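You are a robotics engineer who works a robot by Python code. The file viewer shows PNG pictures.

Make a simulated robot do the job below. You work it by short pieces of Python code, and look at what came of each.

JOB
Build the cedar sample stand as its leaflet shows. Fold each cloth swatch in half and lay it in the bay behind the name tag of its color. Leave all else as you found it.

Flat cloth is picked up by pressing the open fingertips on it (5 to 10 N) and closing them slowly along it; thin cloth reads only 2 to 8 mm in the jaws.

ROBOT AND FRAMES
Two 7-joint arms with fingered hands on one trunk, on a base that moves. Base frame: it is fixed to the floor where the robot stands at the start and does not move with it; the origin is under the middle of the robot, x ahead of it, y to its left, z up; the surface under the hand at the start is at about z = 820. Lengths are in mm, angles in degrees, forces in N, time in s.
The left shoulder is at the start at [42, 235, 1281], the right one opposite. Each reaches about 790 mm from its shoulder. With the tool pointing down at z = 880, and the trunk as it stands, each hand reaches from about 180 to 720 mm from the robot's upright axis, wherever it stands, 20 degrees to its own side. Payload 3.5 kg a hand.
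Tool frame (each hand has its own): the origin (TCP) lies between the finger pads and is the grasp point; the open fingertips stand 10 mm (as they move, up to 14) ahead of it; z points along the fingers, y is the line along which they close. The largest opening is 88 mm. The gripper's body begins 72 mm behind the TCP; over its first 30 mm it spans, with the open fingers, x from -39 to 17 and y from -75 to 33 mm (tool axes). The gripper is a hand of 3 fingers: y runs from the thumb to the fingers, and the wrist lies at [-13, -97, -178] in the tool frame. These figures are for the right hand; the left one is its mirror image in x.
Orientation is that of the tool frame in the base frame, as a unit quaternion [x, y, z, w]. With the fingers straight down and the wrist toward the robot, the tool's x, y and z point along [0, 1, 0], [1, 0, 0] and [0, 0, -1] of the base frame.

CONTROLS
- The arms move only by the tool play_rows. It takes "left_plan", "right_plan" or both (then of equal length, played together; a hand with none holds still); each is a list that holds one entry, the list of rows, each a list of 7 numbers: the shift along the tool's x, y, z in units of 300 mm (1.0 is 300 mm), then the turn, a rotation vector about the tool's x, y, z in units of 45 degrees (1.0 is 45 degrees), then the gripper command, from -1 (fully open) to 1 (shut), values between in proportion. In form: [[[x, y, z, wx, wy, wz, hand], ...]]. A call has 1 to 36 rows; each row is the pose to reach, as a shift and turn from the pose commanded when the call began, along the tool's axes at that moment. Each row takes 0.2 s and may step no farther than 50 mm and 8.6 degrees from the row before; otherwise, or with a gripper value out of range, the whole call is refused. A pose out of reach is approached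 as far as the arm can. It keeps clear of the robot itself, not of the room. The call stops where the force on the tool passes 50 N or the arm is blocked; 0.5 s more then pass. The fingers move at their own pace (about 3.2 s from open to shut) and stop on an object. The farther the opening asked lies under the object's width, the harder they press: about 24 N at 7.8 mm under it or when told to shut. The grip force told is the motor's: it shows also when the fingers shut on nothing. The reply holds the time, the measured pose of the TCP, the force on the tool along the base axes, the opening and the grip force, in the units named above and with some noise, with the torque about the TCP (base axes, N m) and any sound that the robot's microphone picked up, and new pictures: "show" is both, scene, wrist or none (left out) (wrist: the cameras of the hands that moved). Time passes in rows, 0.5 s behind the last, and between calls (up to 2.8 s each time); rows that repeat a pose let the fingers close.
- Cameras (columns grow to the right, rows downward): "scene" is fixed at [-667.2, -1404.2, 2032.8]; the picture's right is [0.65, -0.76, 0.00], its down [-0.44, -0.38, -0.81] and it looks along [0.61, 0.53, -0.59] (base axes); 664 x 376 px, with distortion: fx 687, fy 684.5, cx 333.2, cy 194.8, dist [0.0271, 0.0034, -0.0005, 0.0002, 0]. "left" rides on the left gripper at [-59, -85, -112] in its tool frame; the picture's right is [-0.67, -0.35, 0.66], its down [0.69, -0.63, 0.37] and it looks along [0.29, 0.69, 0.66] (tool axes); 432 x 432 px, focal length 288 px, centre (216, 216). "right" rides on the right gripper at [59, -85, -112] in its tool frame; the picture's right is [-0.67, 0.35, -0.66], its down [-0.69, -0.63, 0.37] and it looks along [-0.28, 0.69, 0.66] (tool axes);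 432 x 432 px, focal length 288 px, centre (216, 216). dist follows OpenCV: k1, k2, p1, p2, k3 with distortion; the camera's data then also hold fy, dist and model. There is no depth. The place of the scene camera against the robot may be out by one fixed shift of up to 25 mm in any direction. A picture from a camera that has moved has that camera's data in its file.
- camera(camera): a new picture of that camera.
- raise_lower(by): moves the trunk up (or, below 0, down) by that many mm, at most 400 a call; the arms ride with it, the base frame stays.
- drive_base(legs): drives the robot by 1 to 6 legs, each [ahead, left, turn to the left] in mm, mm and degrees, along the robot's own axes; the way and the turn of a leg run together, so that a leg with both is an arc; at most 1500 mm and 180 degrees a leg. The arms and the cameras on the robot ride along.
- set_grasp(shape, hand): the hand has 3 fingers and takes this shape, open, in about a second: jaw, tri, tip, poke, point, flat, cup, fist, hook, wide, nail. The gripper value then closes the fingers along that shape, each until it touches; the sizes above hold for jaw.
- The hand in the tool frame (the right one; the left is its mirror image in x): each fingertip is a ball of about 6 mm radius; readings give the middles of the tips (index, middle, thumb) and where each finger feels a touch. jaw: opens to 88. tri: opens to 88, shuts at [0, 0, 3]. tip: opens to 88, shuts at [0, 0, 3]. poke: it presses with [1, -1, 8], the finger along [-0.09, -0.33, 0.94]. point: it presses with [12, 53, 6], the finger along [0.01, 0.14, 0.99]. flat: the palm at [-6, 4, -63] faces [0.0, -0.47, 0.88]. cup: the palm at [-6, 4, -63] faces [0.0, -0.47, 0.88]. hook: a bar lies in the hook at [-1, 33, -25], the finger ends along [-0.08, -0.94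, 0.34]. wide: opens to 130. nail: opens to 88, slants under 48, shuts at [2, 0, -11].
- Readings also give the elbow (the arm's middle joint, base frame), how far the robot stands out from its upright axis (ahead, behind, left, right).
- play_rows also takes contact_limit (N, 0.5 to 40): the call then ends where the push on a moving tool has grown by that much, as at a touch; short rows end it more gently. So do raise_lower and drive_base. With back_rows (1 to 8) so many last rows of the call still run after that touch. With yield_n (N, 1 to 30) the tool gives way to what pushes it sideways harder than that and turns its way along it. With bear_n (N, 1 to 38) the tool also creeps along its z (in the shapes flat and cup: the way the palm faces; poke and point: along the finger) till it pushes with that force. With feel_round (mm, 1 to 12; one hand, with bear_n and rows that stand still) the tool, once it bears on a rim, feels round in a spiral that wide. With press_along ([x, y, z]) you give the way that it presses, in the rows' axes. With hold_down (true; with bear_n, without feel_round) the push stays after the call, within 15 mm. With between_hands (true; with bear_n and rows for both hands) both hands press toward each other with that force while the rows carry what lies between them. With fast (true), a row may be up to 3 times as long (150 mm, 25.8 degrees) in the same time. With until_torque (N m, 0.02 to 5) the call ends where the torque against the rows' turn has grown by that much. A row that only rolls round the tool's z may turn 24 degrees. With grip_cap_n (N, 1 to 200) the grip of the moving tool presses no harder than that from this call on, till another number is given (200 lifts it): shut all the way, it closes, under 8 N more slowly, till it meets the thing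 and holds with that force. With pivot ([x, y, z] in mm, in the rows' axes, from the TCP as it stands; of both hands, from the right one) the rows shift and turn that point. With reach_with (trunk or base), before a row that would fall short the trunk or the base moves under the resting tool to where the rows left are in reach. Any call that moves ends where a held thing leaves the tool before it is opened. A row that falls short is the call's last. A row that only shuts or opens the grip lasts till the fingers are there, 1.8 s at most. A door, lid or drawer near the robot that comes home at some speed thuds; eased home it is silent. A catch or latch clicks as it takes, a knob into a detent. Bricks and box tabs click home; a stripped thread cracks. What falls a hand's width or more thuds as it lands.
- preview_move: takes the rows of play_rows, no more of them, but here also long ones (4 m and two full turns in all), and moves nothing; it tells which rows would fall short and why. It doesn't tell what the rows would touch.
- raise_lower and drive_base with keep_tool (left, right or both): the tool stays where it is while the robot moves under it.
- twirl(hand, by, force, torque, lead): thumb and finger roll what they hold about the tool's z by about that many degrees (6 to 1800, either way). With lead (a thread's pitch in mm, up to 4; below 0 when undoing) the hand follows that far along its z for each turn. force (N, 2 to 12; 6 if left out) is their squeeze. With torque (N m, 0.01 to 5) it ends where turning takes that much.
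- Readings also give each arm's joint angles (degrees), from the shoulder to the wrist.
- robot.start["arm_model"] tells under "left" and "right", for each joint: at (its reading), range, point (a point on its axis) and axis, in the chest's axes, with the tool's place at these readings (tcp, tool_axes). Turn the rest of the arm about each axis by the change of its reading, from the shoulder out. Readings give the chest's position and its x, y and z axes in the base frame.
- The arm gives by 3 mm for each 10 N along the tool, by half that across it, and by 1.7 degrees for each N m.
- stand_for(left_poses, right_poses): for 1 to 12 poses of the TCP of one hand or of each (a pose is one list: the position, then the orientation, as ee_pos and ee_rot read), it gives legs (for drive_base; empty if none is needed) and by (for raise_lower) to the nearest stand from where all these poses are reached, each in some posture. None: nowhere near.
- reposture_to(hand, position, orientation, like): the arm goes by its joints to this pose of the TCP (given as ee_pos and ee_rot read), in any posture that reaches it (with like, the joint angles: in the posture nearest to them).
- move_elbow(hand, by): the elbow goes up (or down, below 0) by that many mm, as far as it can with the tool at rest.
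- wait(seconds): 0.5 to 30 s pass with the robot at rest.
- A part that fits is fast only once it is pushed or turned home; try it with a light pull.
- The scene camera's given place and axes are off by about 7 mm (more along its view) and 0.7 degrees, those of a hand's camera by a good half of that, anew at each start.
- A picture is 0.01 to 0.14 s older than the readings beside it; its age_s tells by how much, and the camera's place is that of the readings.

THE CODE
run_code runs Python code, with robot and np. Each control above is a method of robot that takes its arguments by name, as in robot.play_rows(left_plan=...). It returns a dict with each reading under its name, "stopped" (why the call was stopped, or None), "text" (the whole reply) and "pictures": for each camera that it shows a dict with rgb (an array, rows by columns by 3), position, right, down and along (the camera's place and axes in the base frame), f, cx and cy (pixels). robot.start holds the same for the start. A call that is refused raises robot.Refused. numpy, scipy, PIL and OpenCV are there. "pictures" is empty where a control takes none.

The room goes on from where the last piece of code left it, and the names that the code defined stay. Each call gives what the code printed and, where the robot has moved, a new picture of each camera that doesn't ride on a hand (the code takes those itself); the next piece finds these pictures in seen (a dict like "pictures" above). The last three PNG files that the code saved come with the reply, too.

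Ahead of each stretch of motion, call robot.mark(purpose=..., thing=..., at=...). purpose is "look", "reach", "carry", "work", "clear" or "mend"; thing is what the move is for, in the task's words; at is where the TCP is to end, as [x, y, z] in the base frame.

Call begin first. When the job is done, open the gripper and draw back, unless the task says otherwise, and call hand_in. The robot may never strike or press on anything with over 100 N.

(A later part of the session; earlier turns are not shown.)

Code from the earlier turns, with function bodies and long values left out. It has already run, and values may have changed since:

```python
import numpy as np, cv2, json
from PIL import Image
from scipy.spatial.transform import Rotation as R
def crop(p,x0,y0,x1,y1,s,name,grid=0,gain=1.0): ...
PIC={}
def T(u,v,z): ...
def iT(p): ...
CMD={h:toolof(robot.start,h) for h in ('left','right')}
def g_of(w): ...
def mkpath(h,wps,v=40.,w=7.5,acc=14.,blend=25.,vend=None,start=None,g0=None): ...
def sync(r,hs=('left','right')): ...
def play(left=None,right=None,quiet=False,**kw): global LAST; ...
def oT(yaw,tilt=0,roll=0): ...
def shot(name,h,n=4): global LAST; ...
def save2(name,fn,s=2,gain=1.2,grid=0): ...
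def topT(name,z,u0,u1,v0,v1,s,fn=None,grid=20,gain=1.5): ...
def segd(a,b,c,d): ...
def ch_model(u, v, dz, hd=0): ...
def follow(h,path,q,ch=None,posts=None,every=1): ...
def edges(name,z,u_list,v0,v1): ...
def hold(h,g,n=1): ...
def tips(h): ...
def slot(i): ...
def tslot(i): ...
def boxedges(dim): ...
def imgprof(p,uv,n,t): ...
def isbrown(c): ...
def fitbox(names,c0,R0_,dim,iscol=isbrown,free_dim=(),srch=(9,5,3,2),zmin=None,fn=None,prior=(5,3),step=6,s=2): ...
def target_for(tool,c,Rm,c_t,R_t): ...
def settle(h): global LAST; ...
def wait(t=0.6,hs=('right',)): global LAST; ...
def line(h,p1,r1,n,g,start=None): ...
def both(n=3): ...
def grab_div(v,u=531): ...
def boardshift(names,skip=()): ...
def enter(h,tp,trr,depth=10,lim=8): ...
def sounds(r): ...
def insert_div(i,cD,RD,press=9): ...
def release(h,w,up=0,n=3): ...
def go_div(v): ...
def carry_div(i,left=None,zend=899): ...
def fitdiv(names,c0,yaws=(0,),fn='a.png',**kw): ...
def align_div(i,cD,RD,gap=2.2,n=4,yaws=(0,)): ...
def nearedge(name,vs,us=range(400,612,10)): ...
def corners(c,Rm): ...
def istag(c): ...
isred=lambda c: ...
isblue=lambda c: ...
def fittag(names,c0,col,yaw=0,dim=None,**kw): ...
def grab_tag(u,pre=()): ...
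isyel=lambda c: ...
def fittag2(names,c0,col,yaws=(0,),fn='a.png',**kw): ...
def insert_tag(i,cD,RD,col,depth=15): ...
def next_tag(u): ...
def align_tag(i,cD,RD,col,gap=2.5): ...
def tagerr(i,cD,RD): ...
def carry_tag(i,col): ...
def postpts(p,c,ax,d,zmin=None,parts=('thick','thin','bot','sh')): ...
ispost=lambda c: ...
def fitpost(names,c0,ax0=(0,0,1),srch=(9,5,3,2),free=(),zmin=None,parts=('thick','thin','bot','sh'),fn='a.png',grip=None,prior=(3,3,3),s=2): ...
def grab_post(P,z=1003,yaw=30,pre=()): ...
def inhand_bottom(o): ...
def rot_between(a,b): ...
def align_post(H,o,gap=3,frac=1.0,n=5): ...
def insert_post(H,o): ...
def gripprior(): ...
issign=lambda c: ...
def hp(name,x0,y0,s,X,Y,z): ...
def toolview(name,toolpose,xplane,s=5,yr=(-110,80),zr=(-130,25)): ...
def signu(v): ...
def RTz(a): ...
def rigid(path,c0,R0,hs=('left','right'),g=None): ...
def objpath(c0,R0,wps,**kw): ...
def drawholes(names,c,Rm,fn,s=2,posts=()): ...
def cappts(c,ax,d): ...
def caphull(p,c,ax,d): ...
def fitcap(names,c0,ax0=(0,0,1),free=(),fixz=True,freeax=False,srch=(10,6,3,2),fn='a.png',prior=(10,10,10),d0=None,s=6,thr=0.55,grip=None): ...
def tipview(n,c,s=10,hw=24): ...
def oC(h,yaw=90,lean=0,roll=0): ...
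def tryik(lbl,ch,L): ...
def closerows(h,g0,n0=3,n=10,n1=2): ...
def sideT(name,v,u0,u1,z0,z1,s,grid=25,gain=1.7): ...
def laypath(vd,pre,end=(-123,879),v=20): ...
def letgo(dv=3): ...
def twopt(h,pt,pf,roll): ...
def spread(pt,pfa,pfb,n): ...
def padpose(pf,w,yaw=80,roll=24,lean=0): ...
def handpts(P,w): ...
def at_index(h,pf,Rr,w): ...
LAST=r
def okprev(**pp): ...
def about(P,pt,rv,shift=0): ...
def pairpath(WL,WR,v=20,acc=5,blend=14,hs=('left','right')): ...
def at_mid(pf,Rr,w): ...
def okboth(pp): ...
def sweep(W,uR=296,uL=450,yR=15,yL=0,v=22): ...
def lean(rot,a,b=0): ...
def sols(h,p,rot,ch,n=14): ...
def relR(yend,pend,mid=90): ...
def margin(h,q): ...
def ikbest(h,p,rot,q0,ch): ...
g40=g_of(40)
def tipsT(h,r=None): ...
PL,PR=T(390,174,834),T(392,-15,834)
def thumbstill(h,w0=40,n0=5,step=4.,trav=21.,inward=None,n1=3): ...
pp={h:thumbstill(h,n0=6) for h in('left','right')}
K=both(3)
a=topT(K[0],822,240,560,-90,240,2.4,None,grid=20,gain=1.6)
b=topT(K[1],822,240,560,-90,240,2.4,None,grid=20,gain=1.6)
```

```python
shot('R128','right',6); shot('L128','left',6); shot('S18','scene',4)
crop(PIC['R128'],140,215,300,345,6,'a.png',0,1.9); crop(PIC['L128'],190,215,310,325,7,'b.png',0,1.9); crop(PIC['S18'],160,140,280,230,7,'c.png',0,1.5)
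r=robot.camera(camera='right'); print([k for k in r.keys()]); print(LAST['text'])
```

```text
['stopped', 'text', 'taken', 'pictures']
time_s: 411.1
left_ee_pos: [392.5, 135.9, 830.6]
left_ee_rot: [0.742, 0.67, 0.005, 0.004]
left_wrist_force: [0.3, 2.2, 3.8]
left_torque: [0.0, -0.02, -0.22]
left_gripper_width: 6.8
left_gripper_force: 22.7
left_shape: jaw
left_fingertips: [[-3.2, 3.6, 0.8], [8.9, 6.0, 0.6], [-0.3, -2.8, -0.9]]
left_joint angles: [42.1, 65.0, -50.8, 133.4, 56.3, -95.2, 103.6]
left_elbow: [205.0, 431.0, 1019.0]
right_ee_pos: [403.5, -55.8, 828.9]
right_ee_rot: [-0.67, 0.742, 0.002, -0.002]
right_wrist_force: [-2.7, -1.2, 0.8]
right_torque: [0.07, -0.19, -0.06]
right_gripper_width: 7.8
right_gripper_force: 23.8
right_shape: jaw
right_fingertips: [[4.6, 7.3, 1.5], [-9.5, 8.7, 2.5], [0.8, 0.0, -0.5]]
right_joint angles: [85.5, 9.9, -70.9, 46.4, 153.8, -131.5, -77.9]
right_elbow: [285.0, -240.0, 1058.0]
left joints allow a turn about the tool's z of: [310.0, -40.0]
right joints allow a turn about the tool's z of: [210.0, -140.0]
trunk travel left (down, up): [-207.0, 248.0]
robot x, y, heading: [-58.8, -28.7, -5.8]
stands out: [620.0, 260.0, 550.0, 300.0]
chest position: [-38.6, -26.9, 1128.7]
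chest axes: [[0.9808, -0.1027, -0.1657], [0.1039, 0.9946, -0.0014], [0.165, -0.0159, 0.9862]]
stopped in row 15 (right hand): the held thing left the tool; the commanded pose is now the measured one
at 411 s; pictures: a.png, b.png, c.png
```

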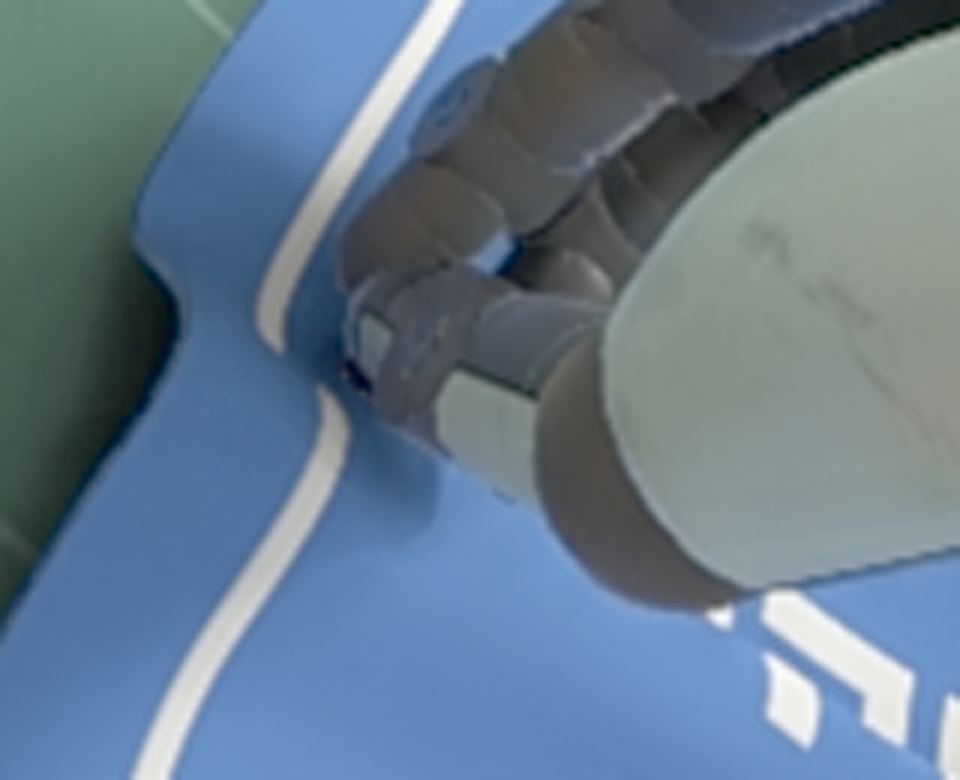

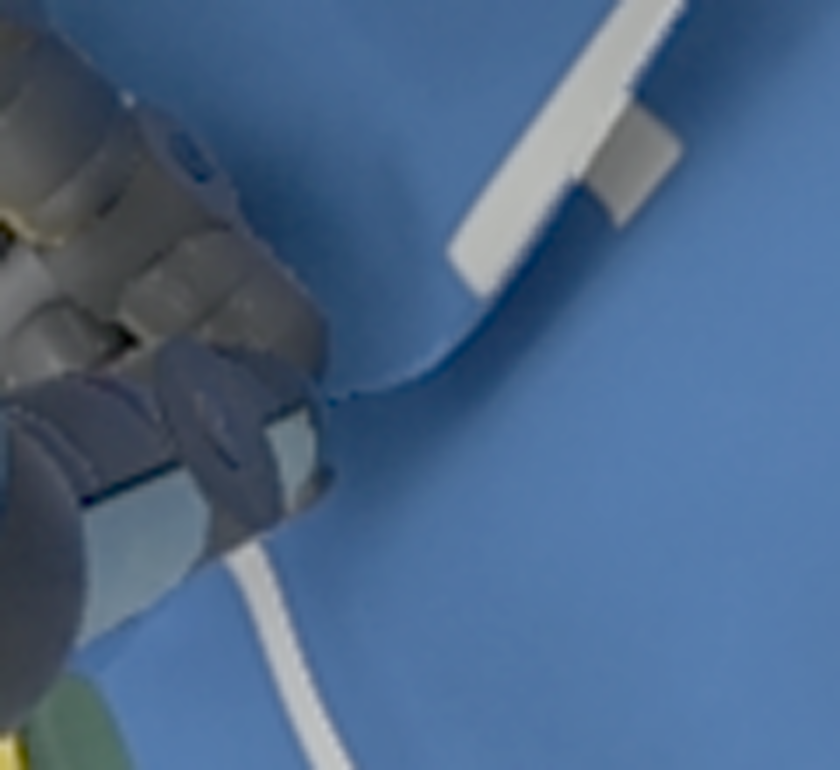

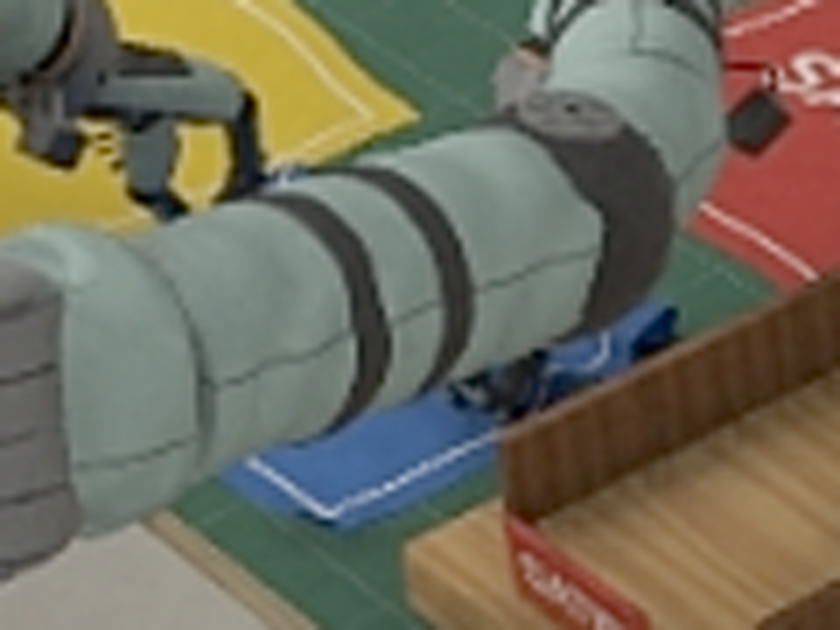

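```python
sync(LAST); pR,rR=CMD['right']; pL,rL=CMD['left']; rR=oT(180); rL=oT(0)
robot.mark(purpose='work',thing='blue swatch',at=[float(x) for x in pR+T(0,0,17)])
pp={'right':[(pR+T(0,0,z),rR,1) for z in (0,0.3,0.6,3,7,12,17)],'left':[(pL+T(0,0,z),rL,1) for z in (0,0.2,0.4,1,2,3,4)]}
assert okboth(pp)
r=play(**pp); tips('left'); tips('right')
K=both(4); print(K)
save2(K[0],'a.png',2,1.5); save2(K[1],'b.png',2,1.5)
```

```text
t 412.8 stopped: stopped in row 4 (left hand): the held thing left the tool; the commanded pose is now the measured one
  left T [376.6 174.9 831.4] yaw -0.05 zax [-0.003 -0.    -1.   ] F [0.7 0.6 2.1] Tq [ 0.04 -0.03 -0.26] w 0.0 gf 24.3 q [ 42.  65. -51. 133.  58. -95. 103.]
  right T [407.8 -14.6 830.1] yaw -179.98 zax [-0.     0.006 -1.   ] F [-1.  -1.1 -0.2] Tq [0.17 0.09 0.06] w 0.0 gf 24.1 q [  85.   10.  -71.   47.  153. -131.  -78.]
   left joints allow a turn about the tool's z of [310.0, -40.0]
   right joints allow a turn about the tool's z of [210.0, -140.0]
   stopped in row 4 (left hand) the held thing left the tool; the commanded pose is now the measured one
left tips [[-5.4, -1.0, 1.9], [11.4, 1.1, 2.7], [2.3, 3.8, 0.2]] []
right tips [[4.8, 0.5, 2.9], [-9.7, 1.8, 3.0], [-1.0, 4.9, 0.9]] []
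['R128', 'L128']
at 415 s; pictures: scene, a.png, b.png
```

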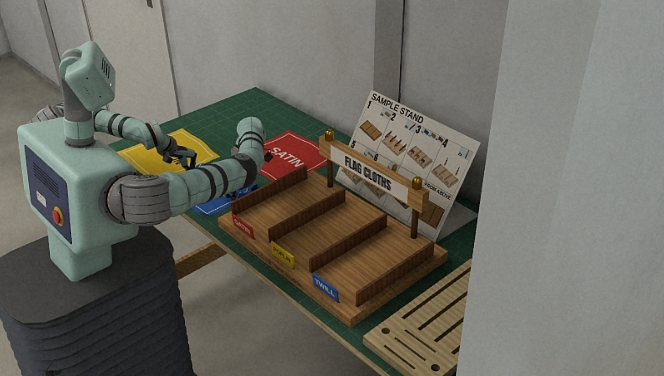

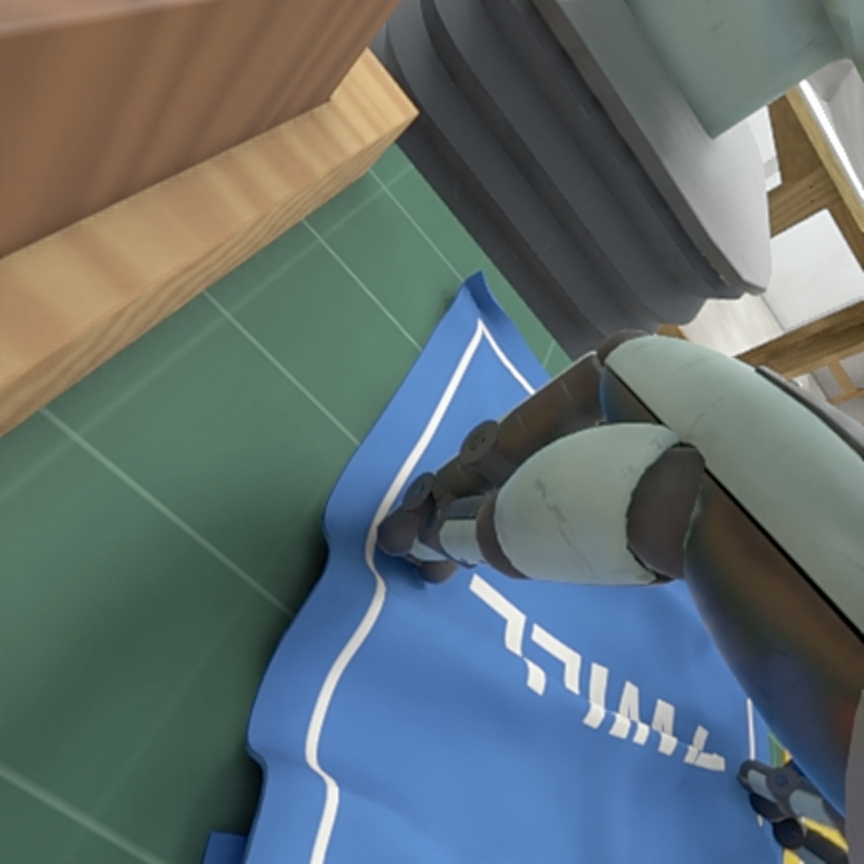

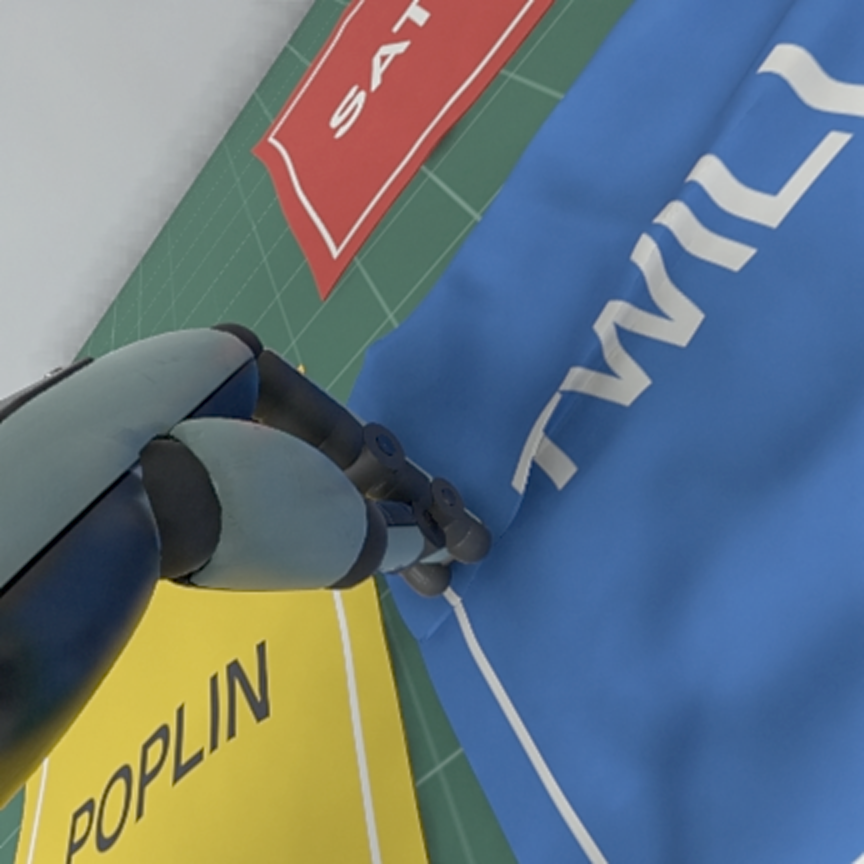

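```python
sync(LAST); pR,rR=CMD['right']; pL,rL=CMD['left']; g48=g_of(48)
zs=[(3,0),(9,0),(15,6),(20,12),(23,18),(25,24),(26,30),(26.5,36),(27,42),(27.2,48)]
pp={'right':[(pR+T(-0.1*z,0,z*0.8),oT(180),g_of(w)) for z,w in zs],'left':[(pL+T(0.15*z,0,z*0.8),oT(0),g_of(w)) for z,w in zs]}
assert okboth(pp)
robot.mark(purpose='mend',thing='blue swatch',at=[float(x) for x in pp['right'][-1][0]])
r=play(**pp); tips('left'); tips('right')
K=both(4); print(K)
a=topT(K[0],822,240,560,-90,240,2.4,None,grid=20,gain=1.6); b=topT(K[1],822,240,560,-90,240,2.4,None,grid=20,gain=1.6)
Image.fromarray(np.hstack([a,b])).save('c.png'); save2(K[0],'a.png',2,1.5); save2(K[1],'b.png',2,1.5)
```

```text
t 420.7 stopped: None
  left T [379.8 174.9 852.3] yaw -0.05 zax [-0.003 -0.    -1.   ] F [-0.1  1.1 -1.4] Tq [-0.05 -0.18 -0.28] w 45.9 gf 0.1 q [ 45.  66. -49. 134.  63. -98. 104.]
  right T [404.9 -14.9 851.9] yaw -179.98 zax [ 0.003  0.006 -1.   ] F [-1.  -0.7  0.4] Tq [-0.02  0.05  0.03] w 47.0 gf 0.1 q [  87.   13.  -71.   52.  157. -132.  -74.]
   left joints allow a turn about the tool's z of [310.0, -40.0]
   right joints allow a turn about the tool's z of [210.0, -140.0]
left tips [[-6.4, 29.1, 3.0], [9.9, 29.1, 2.5], [0.3, -29.8, 2.8]] []
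right tips [[4.7, 29.7, 3.9], [-10.0, 30.0, 4.3], [0.1, -29.9, 3.3]] []
['R129', 'L129']
at 421 s; pictures: scene, c.png, a.png, b.png
```

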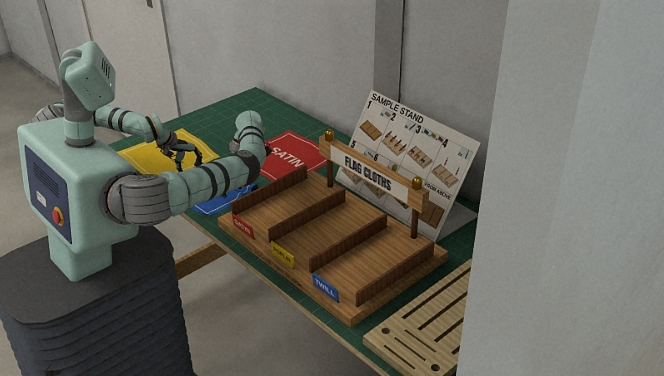

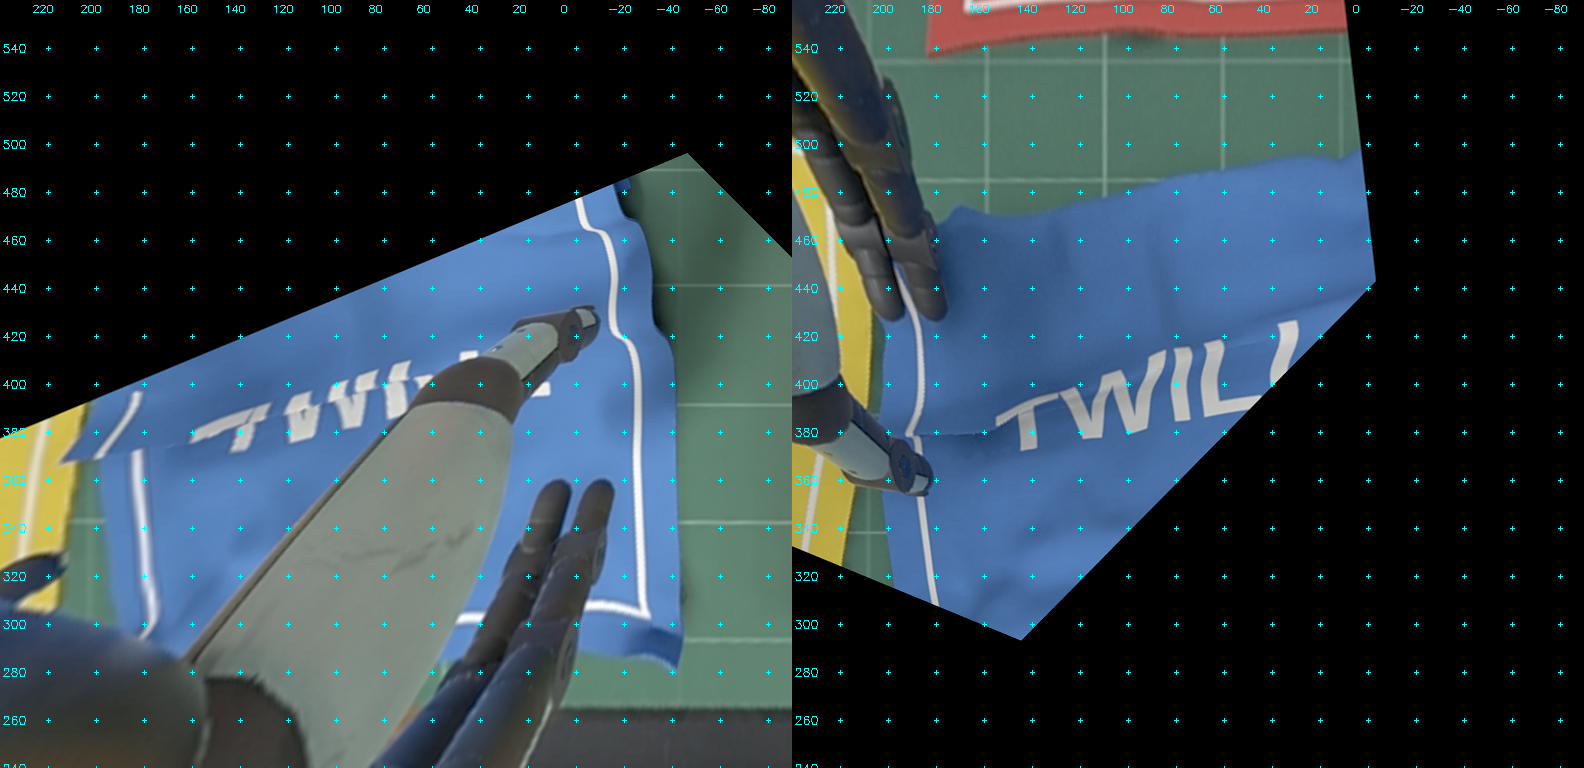

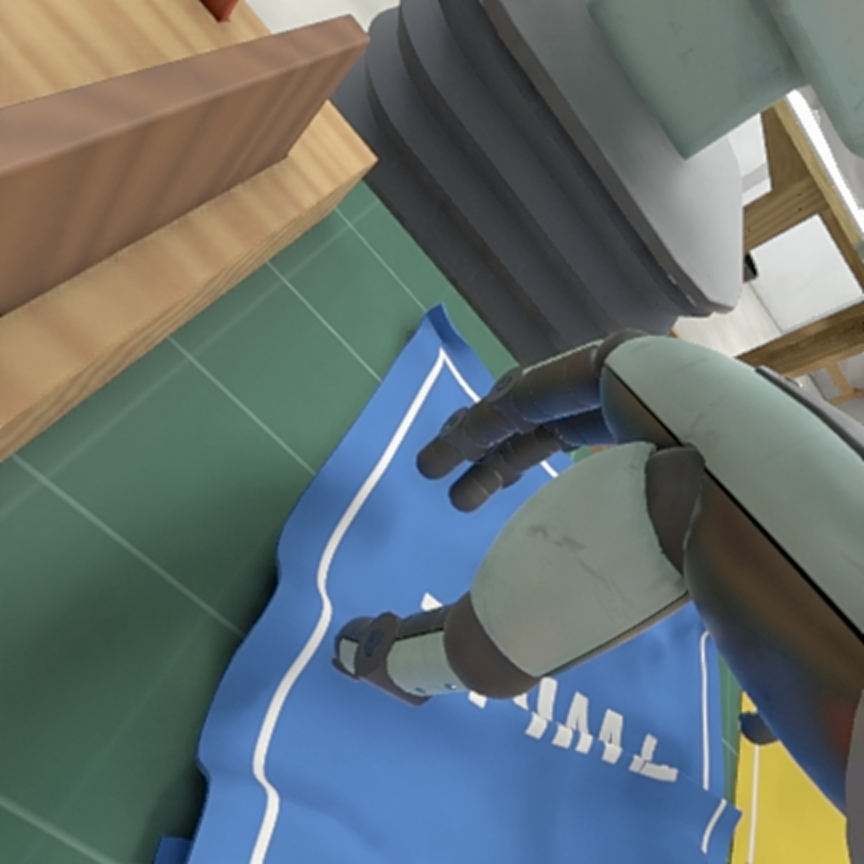

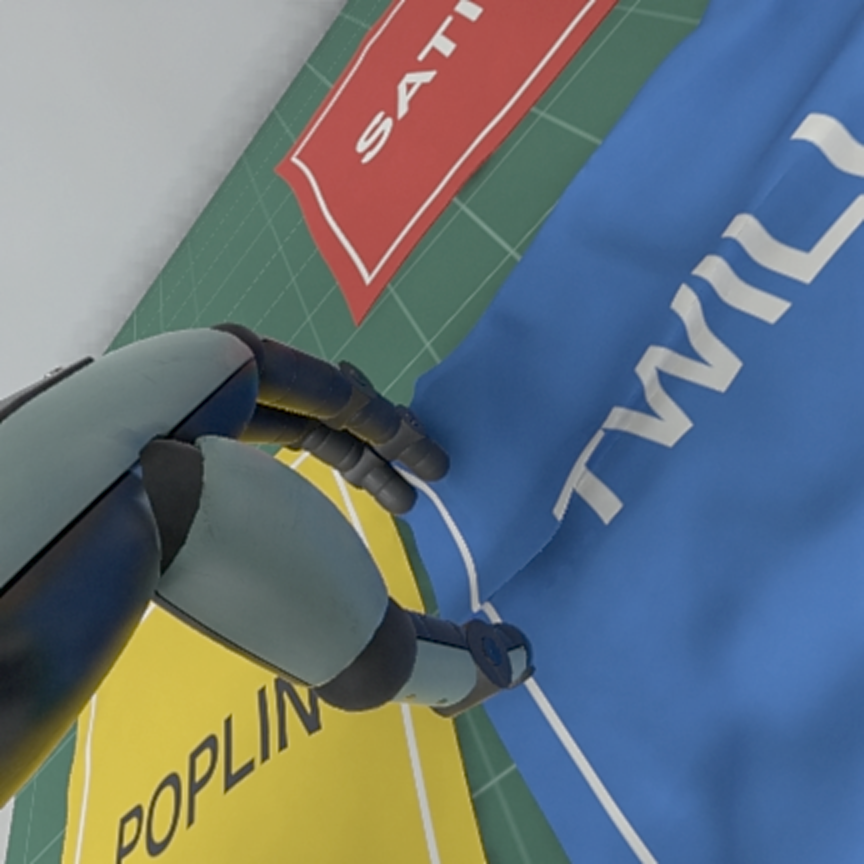

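```python
g46=g_of(46)
PL,PR=T(372,174,832),T(411,-15,831); QL,QR=oT(0,1.2),oT(180,2.0)
pp={'left':mkpath('left',[(PL+T(0,0,10),QL,g48),(PL,QL,g48)],v=10,acc=5,blend=5),'right':mkpath('right',[(PR+T(0,0,10),QR,g48),(PR,QR,g48)],v=10,acc=5,blend=5)}
assert okboth(pp)
robot.mark(purpose='mend',thing='blue swatch',at=[float(x) for x in PR])
r=play(**pp)
r=play(left=hold('left',g48,10),right=hold('right',g48,10),bear_n=9); tips('left'); tips('right')
K=both(3); print(K)
a=topT(K[0],822,240,560,-90,240,2.4,None,grid=20,gain=1.6); b=topT(K[1],822,240,560,-90,240,2.4,None,grid=20,gain=1.6)
Image.fromarray(np.hstack([a,b])).save('c.png'); save2(K[0],'a.png',2,1.5); save2(K[1],'b.png',2,1.5)
```

```text
t 421.9 stopped: None
  left T [371.  174.1 831.7] yaw 0.02 zax [ 0.018 -0.    -1.   ] F [0.2 0.9 0.4] Tq [ 0.07 -0.01 -0.22] w 46.4 gf 0.0 q [ 41.  65. -51. 135.  56. -96. 104.]
  right T [410.7 -14.6 831.5] yaw -179.98 zax [-0.031  0.001 -1.   ] F [-1.8 -2.4  2.6] Tq [ 0.16 -0.25 -0.09] w 47.0 gf 0.1 q [  86.    8.  -71.   42.  157. -134.  -78.]
   left joints allow a turn about the tool's z of [310.0, -40.0]
   right joints allow a turn about the tool's z of [210.0, -140.0]
t 424.4 stopped: None
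  left T [371.3 174.  830.1] yaw 0.02 zax [ 0.016 -0.001 -1.   ] F [0.3 0.7 5.2] Tq [ 0.1   0.16 -0.25] w 47.5 gf 0.0 q [ 41.  65. -51. 134.  56. -96. 104.]
  right T [410.6 -14.8 830.9] yaw -179.98 zax [-0.024  0.003 -1.   ] F [-1.7 -1.8  8.7] Tq [ 0.12 -0.29 -0.09] w 48.1 gf 0.0 q [  86.    8.  -71.   42.  156. -134.  -79.]
   left_mean force [1.41, 0.9, 8.53]
   right_mean force [-0.95, -1.35, 7.89]
   left joints allow a turn about the tool's z of [310.0, -40.0]
   right joints allow a turn about the tool's z of [210.0, -130.0]
left tips [[-6.4, 29.1, 3.0], [10.3, 29.6, 3.4], [0.1, -31.9, 1.8]] []
right tips [[4.7, 29.7, 3.9], [-10.0, 30.0, 4.3], [0.1, -29.9, 3.3]] []
['R130', 'L130']
at 424 s; pictures: scene, c.png, a.png, b.png
```

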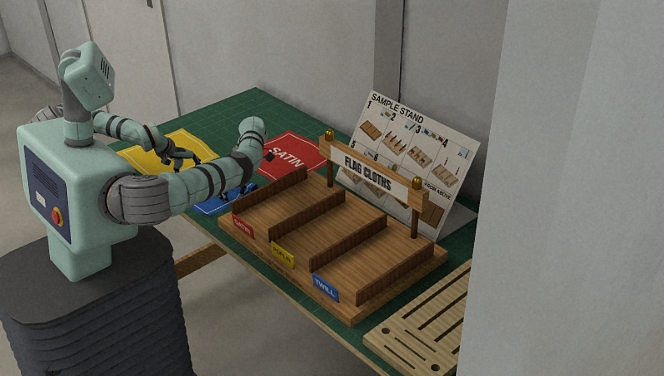

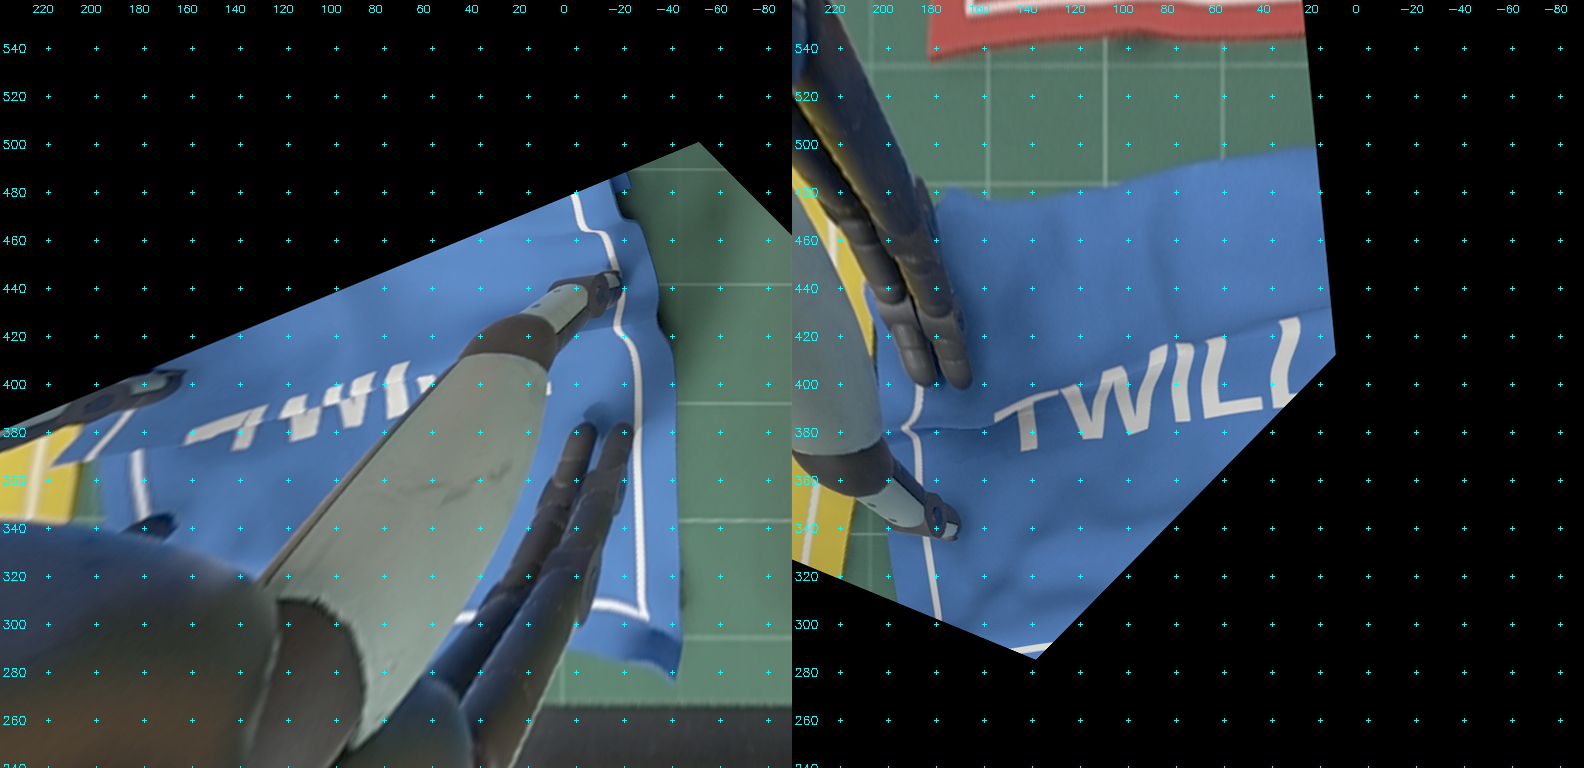

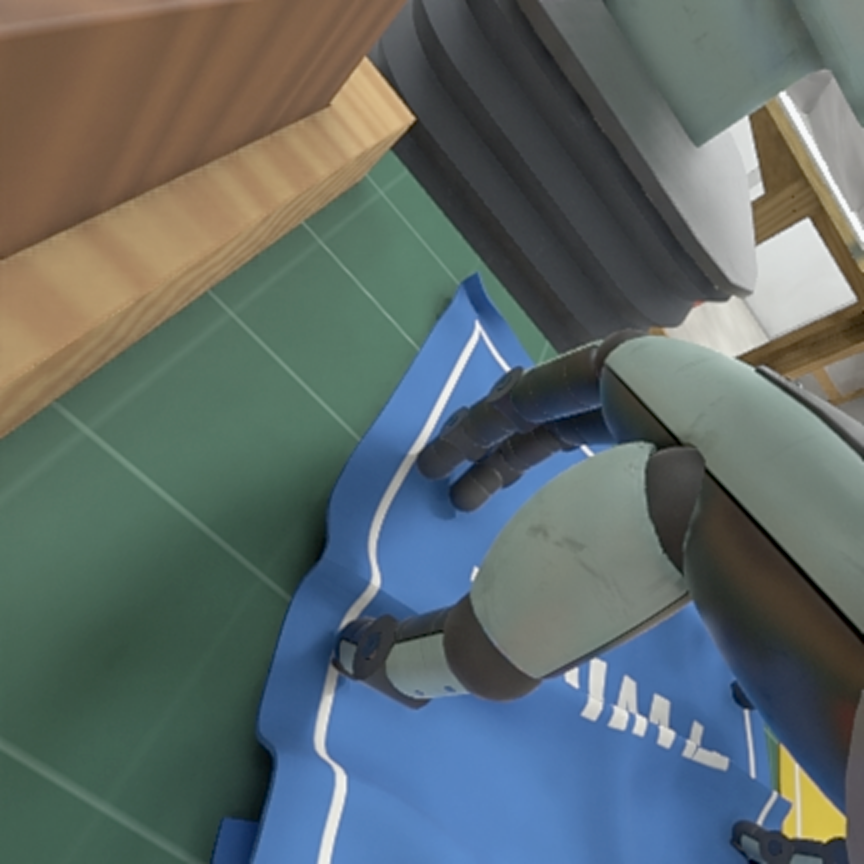

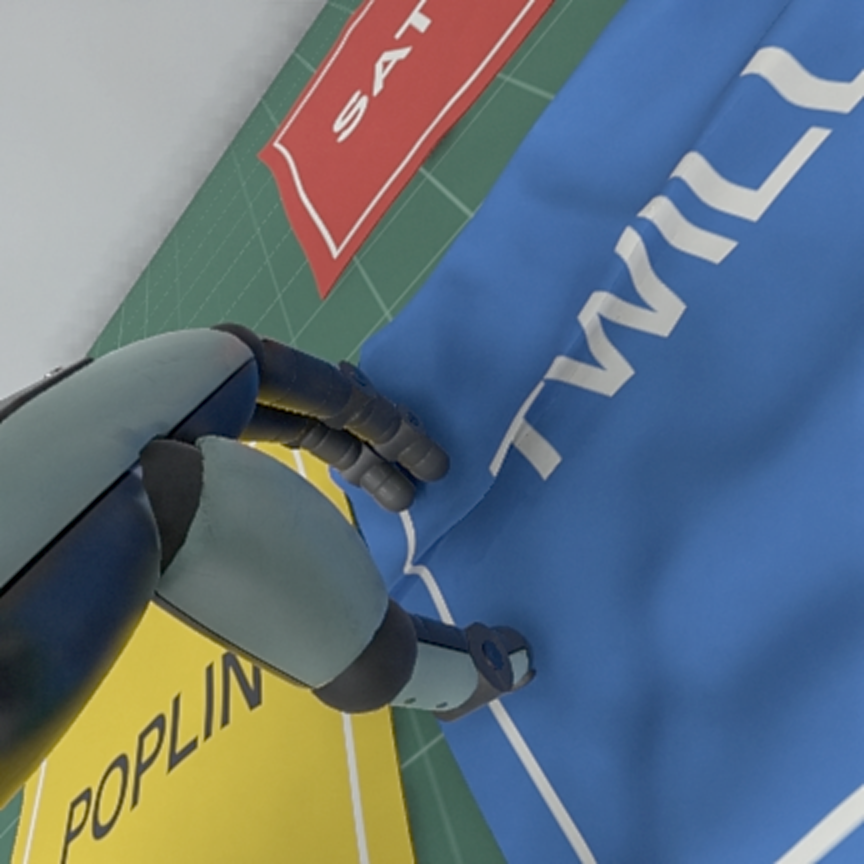

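```python
def rock(h,deg,g,n=3,n1=6):
    p0,r0=CMD[h]; th=p0+r0.apply([0,-30,9]); out=[]
    for i in range(1,n+1):
        rr=r0*R.from_euler('x',-deg*i/n,degrees=True); out.append((th-rr.apply([0,-30,9]),rr,g))
    return out+[out[-1]]*n1
r=play(left=rock('left',-1.8,g48),right=rock('right',-2.5,g48),bear_n=10); tips('left'); tips('right')
```

```text
t 426.7 stopped: None
  left T [372.3 174.1 830.4] yaw 0.02 zax [ 0.004  0.002 -1.   ] F [-1.1  1.9  9. ] Tq [ 0.14 -0.32 -0.27] w 48.6 gf 0.0 q [ 42.  65. -51. 134.  57. -96. 104.]
  right T [409.1 -15.1 830.1] yaw -179.82 zax [ 0.004  0.004 -1.   ] F [ 0.3 -2.4 11.8] Tq [ 0.18  0.32 -0.08] w 46.2 gf 0.1 q [  86.   10.  -70.   45.  153. -132.  -78.]
   left_mean force [-0.3, 1.86, 10.31]
   right_mean force [-0.32, -1.96, 9.98]
   left joints allow a turn about the tool's z of [310.0, -40.0]
   right joints allow a turn about the tool's z of [210.0, -140.0]
left tips [[-5.8, 28.6, 3.8], [9.4, 30.4, 3.5], [0.1, -30.9, 2.3]] []
right tips [[5.2, 29.0, 3.4], [-9.7, 28.9, 2.4], [-0.4, -29.9, 2.2]] []
at 427 s; pictures: scene
```

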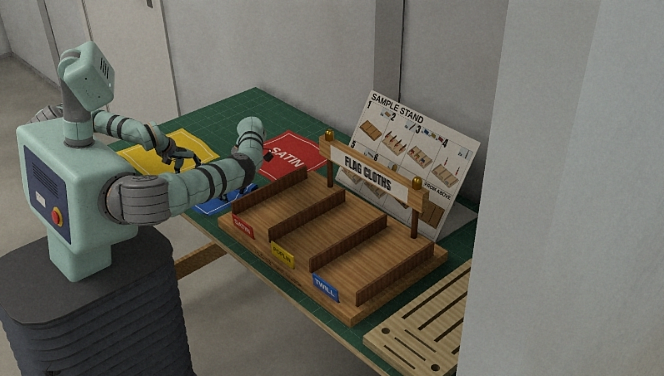

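```python
def closewalk(h,w0=48,walk=18.,dt=0.5,step=3.4,wend=0,inward=None,n0=2,n1=3,dz=0.):
    p0,r0=CMD[h]; y=r0.apply([0,1,0]); y[2]=0; y/=np.linalg.norm(y); n=int(round((w0-wend)/step)); inw=np.zeros(3) if inward is None else inward
    rr=r0*R.from_euler('x',-dt,degrees=True); out=[]
    for i in range(1-n0,n+1):
        f=np.clip((i+1)/n,0,1)   # the arm leads by a row, as it lags the fingers
        out.append((p0+(-y*walk+inw-np.array([0,0,dz]))*f,rr,g_of(w0+(wend-w0)*max(i,0)/n)))
    return out+[out[-1]]*n1
pp={'left':closewalk('left',dt=0.4,walk=17,inward=T(0,-2,0)),'right':closewalk('right',dt=0.7,walk=17,inward=T(0,2,0))}
print(okboth(pp),len(pp['left']))
robot.mark(purpose='work',thing='blue swatch',at=[float(x) for x in pp['right'][-1][0]])
r=play(**pp,grip_cap_n=14); tips('left'); tips('right')
K=both(3); print(K)
a=topT(K[0],822,240,560,-90,240,2.4,None,grid=20,gain=1.6); b=topT(K[1],822,240,560,-90,240,2.4,None,grid=20,gain=1.6)
Image.fromarray(np.hstack([a,b])).save('c.png'); save2(K[0],'a.png',2,1.5); save2(K[1],'b.png',2,1.5)
```

```text
True 19
t 431.2 stopped: None
  left T [354.9 171.9 829.9] yaw 0.18 zax [ 0.007  0.002 -1.   ] F [3.6 2.5 7.3] Tq [ 0.09 -0.04 -0.19] w 7.0 gf 13.7 q [ 40.  65. -51. 137.  56. -98. 106.]
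  right T [424.4 -12.6 830. ] yaw -179.98 zax [-0.006 -0.    -1.   ] F [-9.1 -3.5 11.8] Tq [-0.02  0.14 -0.06] w 10.0 gf 14.0 q [  88.    4.  -70.   32.  155. -136.  -83.]
   left_mean force [4.09, 1.28, 6.06]
   right_mean force [-9.44, -1.91, 11.75]
   left joints allow a turn about the tool's z of [310.0, -30.0]
   right joints allow a turn about the tool's z of [210.0, -130.0]
left tips [[-4.8, 9.4, 3.3], [9.2, 6.9, 2.0], [-1.2, -1.7, 0.5]] []
right tips [[4.8, 12.8, 3.0], [-9.0, 8.1, 2.6], [0.7, -0.2, -0.5]] []
['R131', 'L131']
at 431 s; pictures: scene, c.png, a.png, b.png
```

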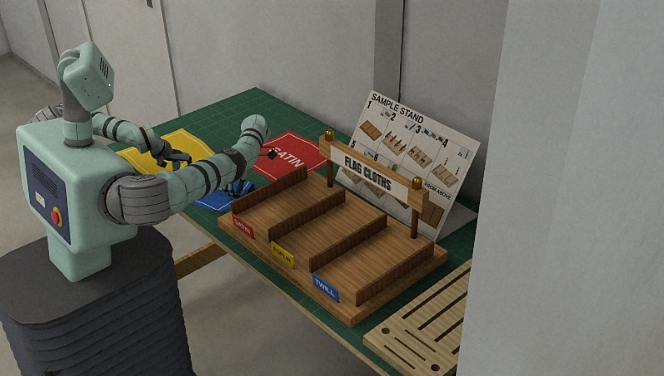

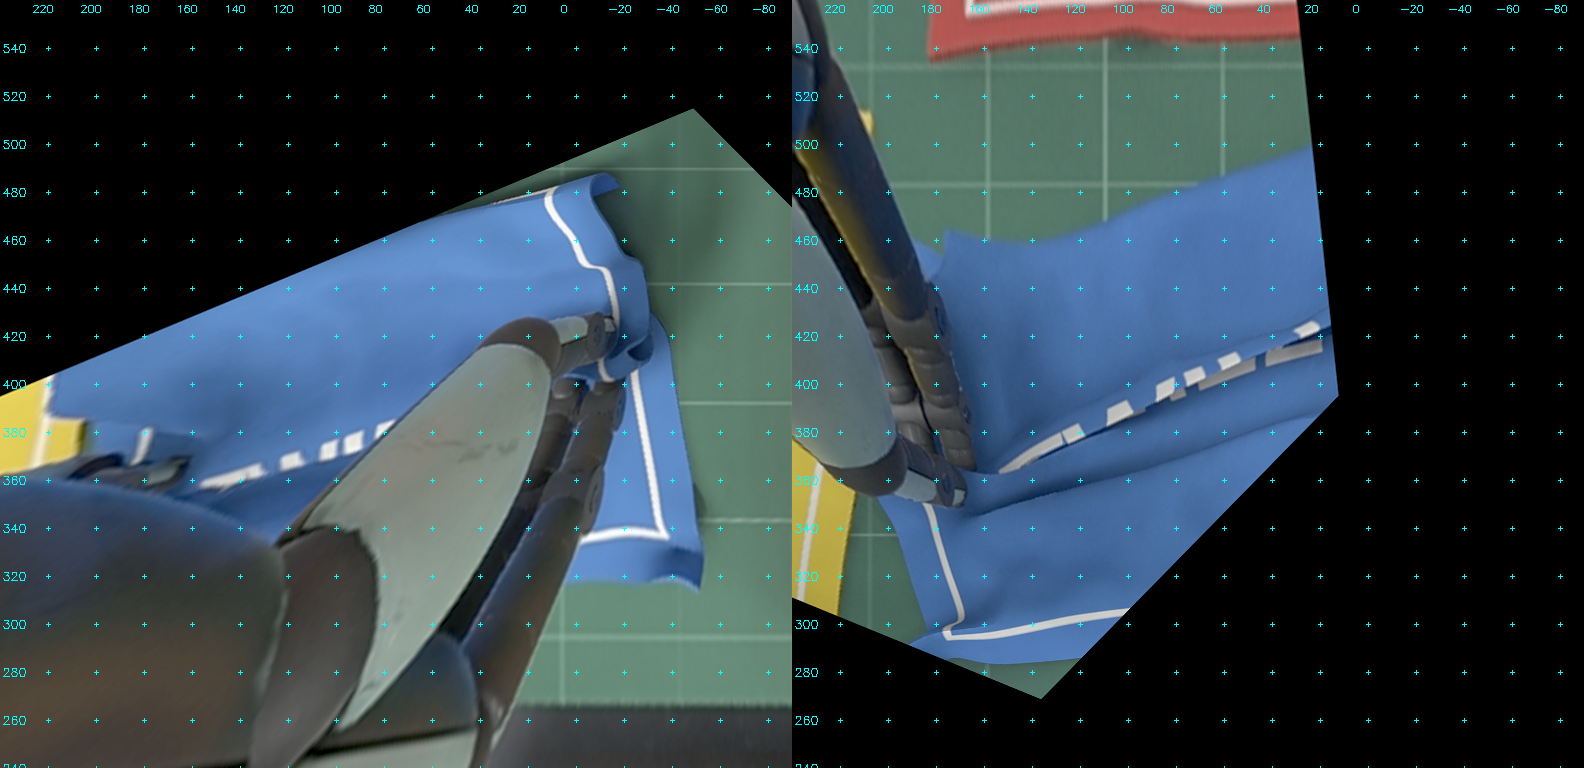

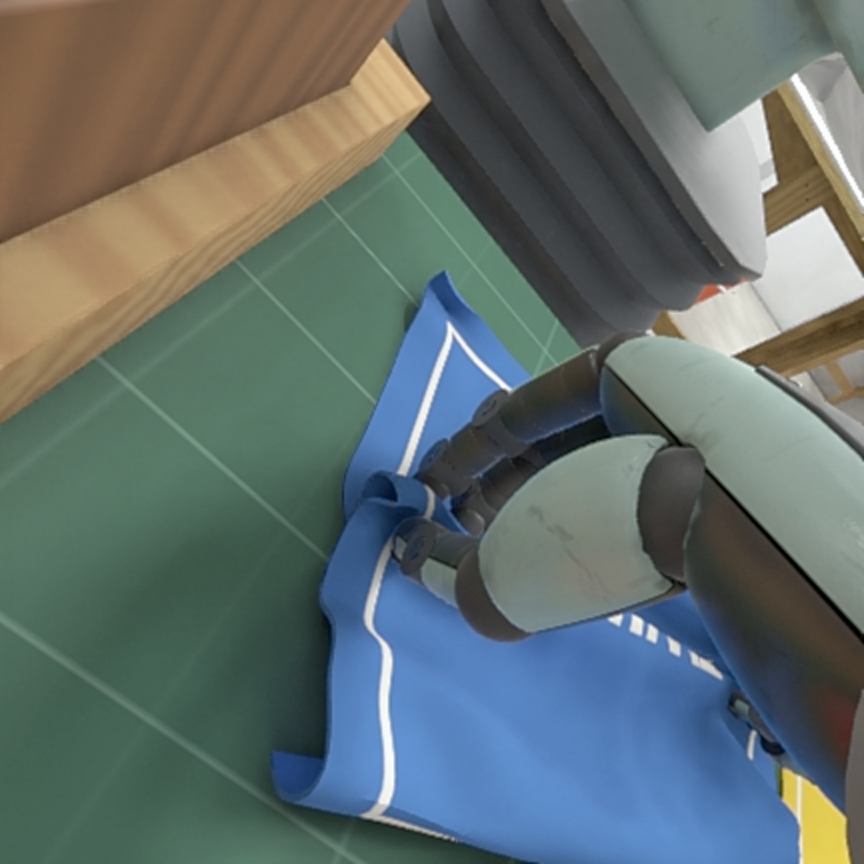

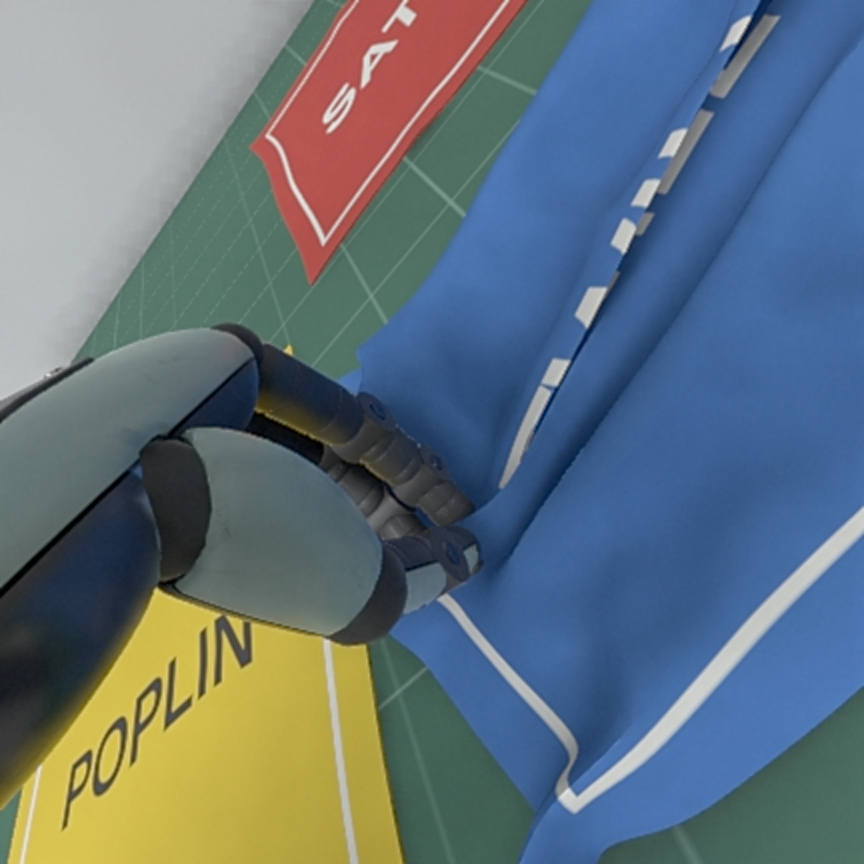

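```python
sync(LAST); pR,rR=CMD['right']; pL,rL=CMD['left']
def pairpose(c,az,d,yl,yr):
    e=np.array([np.cos(np.radians(az)),np.sin(np.radians(az)),0]); c=np.array(c,float)
    return (T(*(c+e*d/2)),oT(yl)),(T(*(c-e*d/2)),oT(yr))
c0=(iT(pR)+iT(pL))/2; d_=iT(pL)-iT(pR); az0=np.degrees(np.arctan2(d_[1],d_[0])); print(c0,az0,np.linalg.norm(d_))
Wp=[pairpose([c0[0],c0[1],840],az0-0.5,195,0,179),pairpose([c0[0],c0[1],872],az0-7,192,0,174)]
pp=pairpath([w[0] for w in Wp],[w[1] for w in Wp],v=8,acc=2,blend=5); print(len(pp['left']))
assert okboth(pp)
robot.mark(purpose='work',thing='blue swatch',at=[float(x) for x in pp['right'][-1][0]])
r=play(**pp); tips('left'); tips('right')
K=both(3); print(K)
save2(K[0],'a.png',2,1.5); save2(K[1],'b.png',2,1.5)
```

```text
[389.7  79.6 830. ] 110.63609372874494 197.2221843505441
9
t 433.4 stopped: None
  left T [367.  173.  869.3] yaw -0.30 zax [-0.01  -0.002 -1.   ] F [ 0.4  1.8 -0.7] Tq [-0.02 -0.   -0.22] w 6.2 gf 13.7 q [  46.   68.  -48.  138.   67. -101.  107.]
  right T [415.  -14.2 868.6] yaw 174.09 zax [ 0.003  0.006 -1.   ] F [-0.9 -1.3 -0.3] Tq [ 0.07 -0.07 -0.22] w 7.3 gf 14.3 q [  88.   14.  -69.   51.  158. -131.  -71.]
   left joints allow a turn about the tool's z of [310.0, -30.0]
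   right joints allow a turn about the tool's z of [200.0, -20.0]
left tips [[-6.0, 7.5, 3.3], [9.5, 6.1, 0.5], [-1.2, -2.5, 0.1]] []
right tips [[3.8, 9.7, 2.9], [-10.5, 7.9, 1.0], [0.3, -1.5, 0.4]] []
['R132', 'L132']
at 433 s; pictures: scene, a.png, b.png
```

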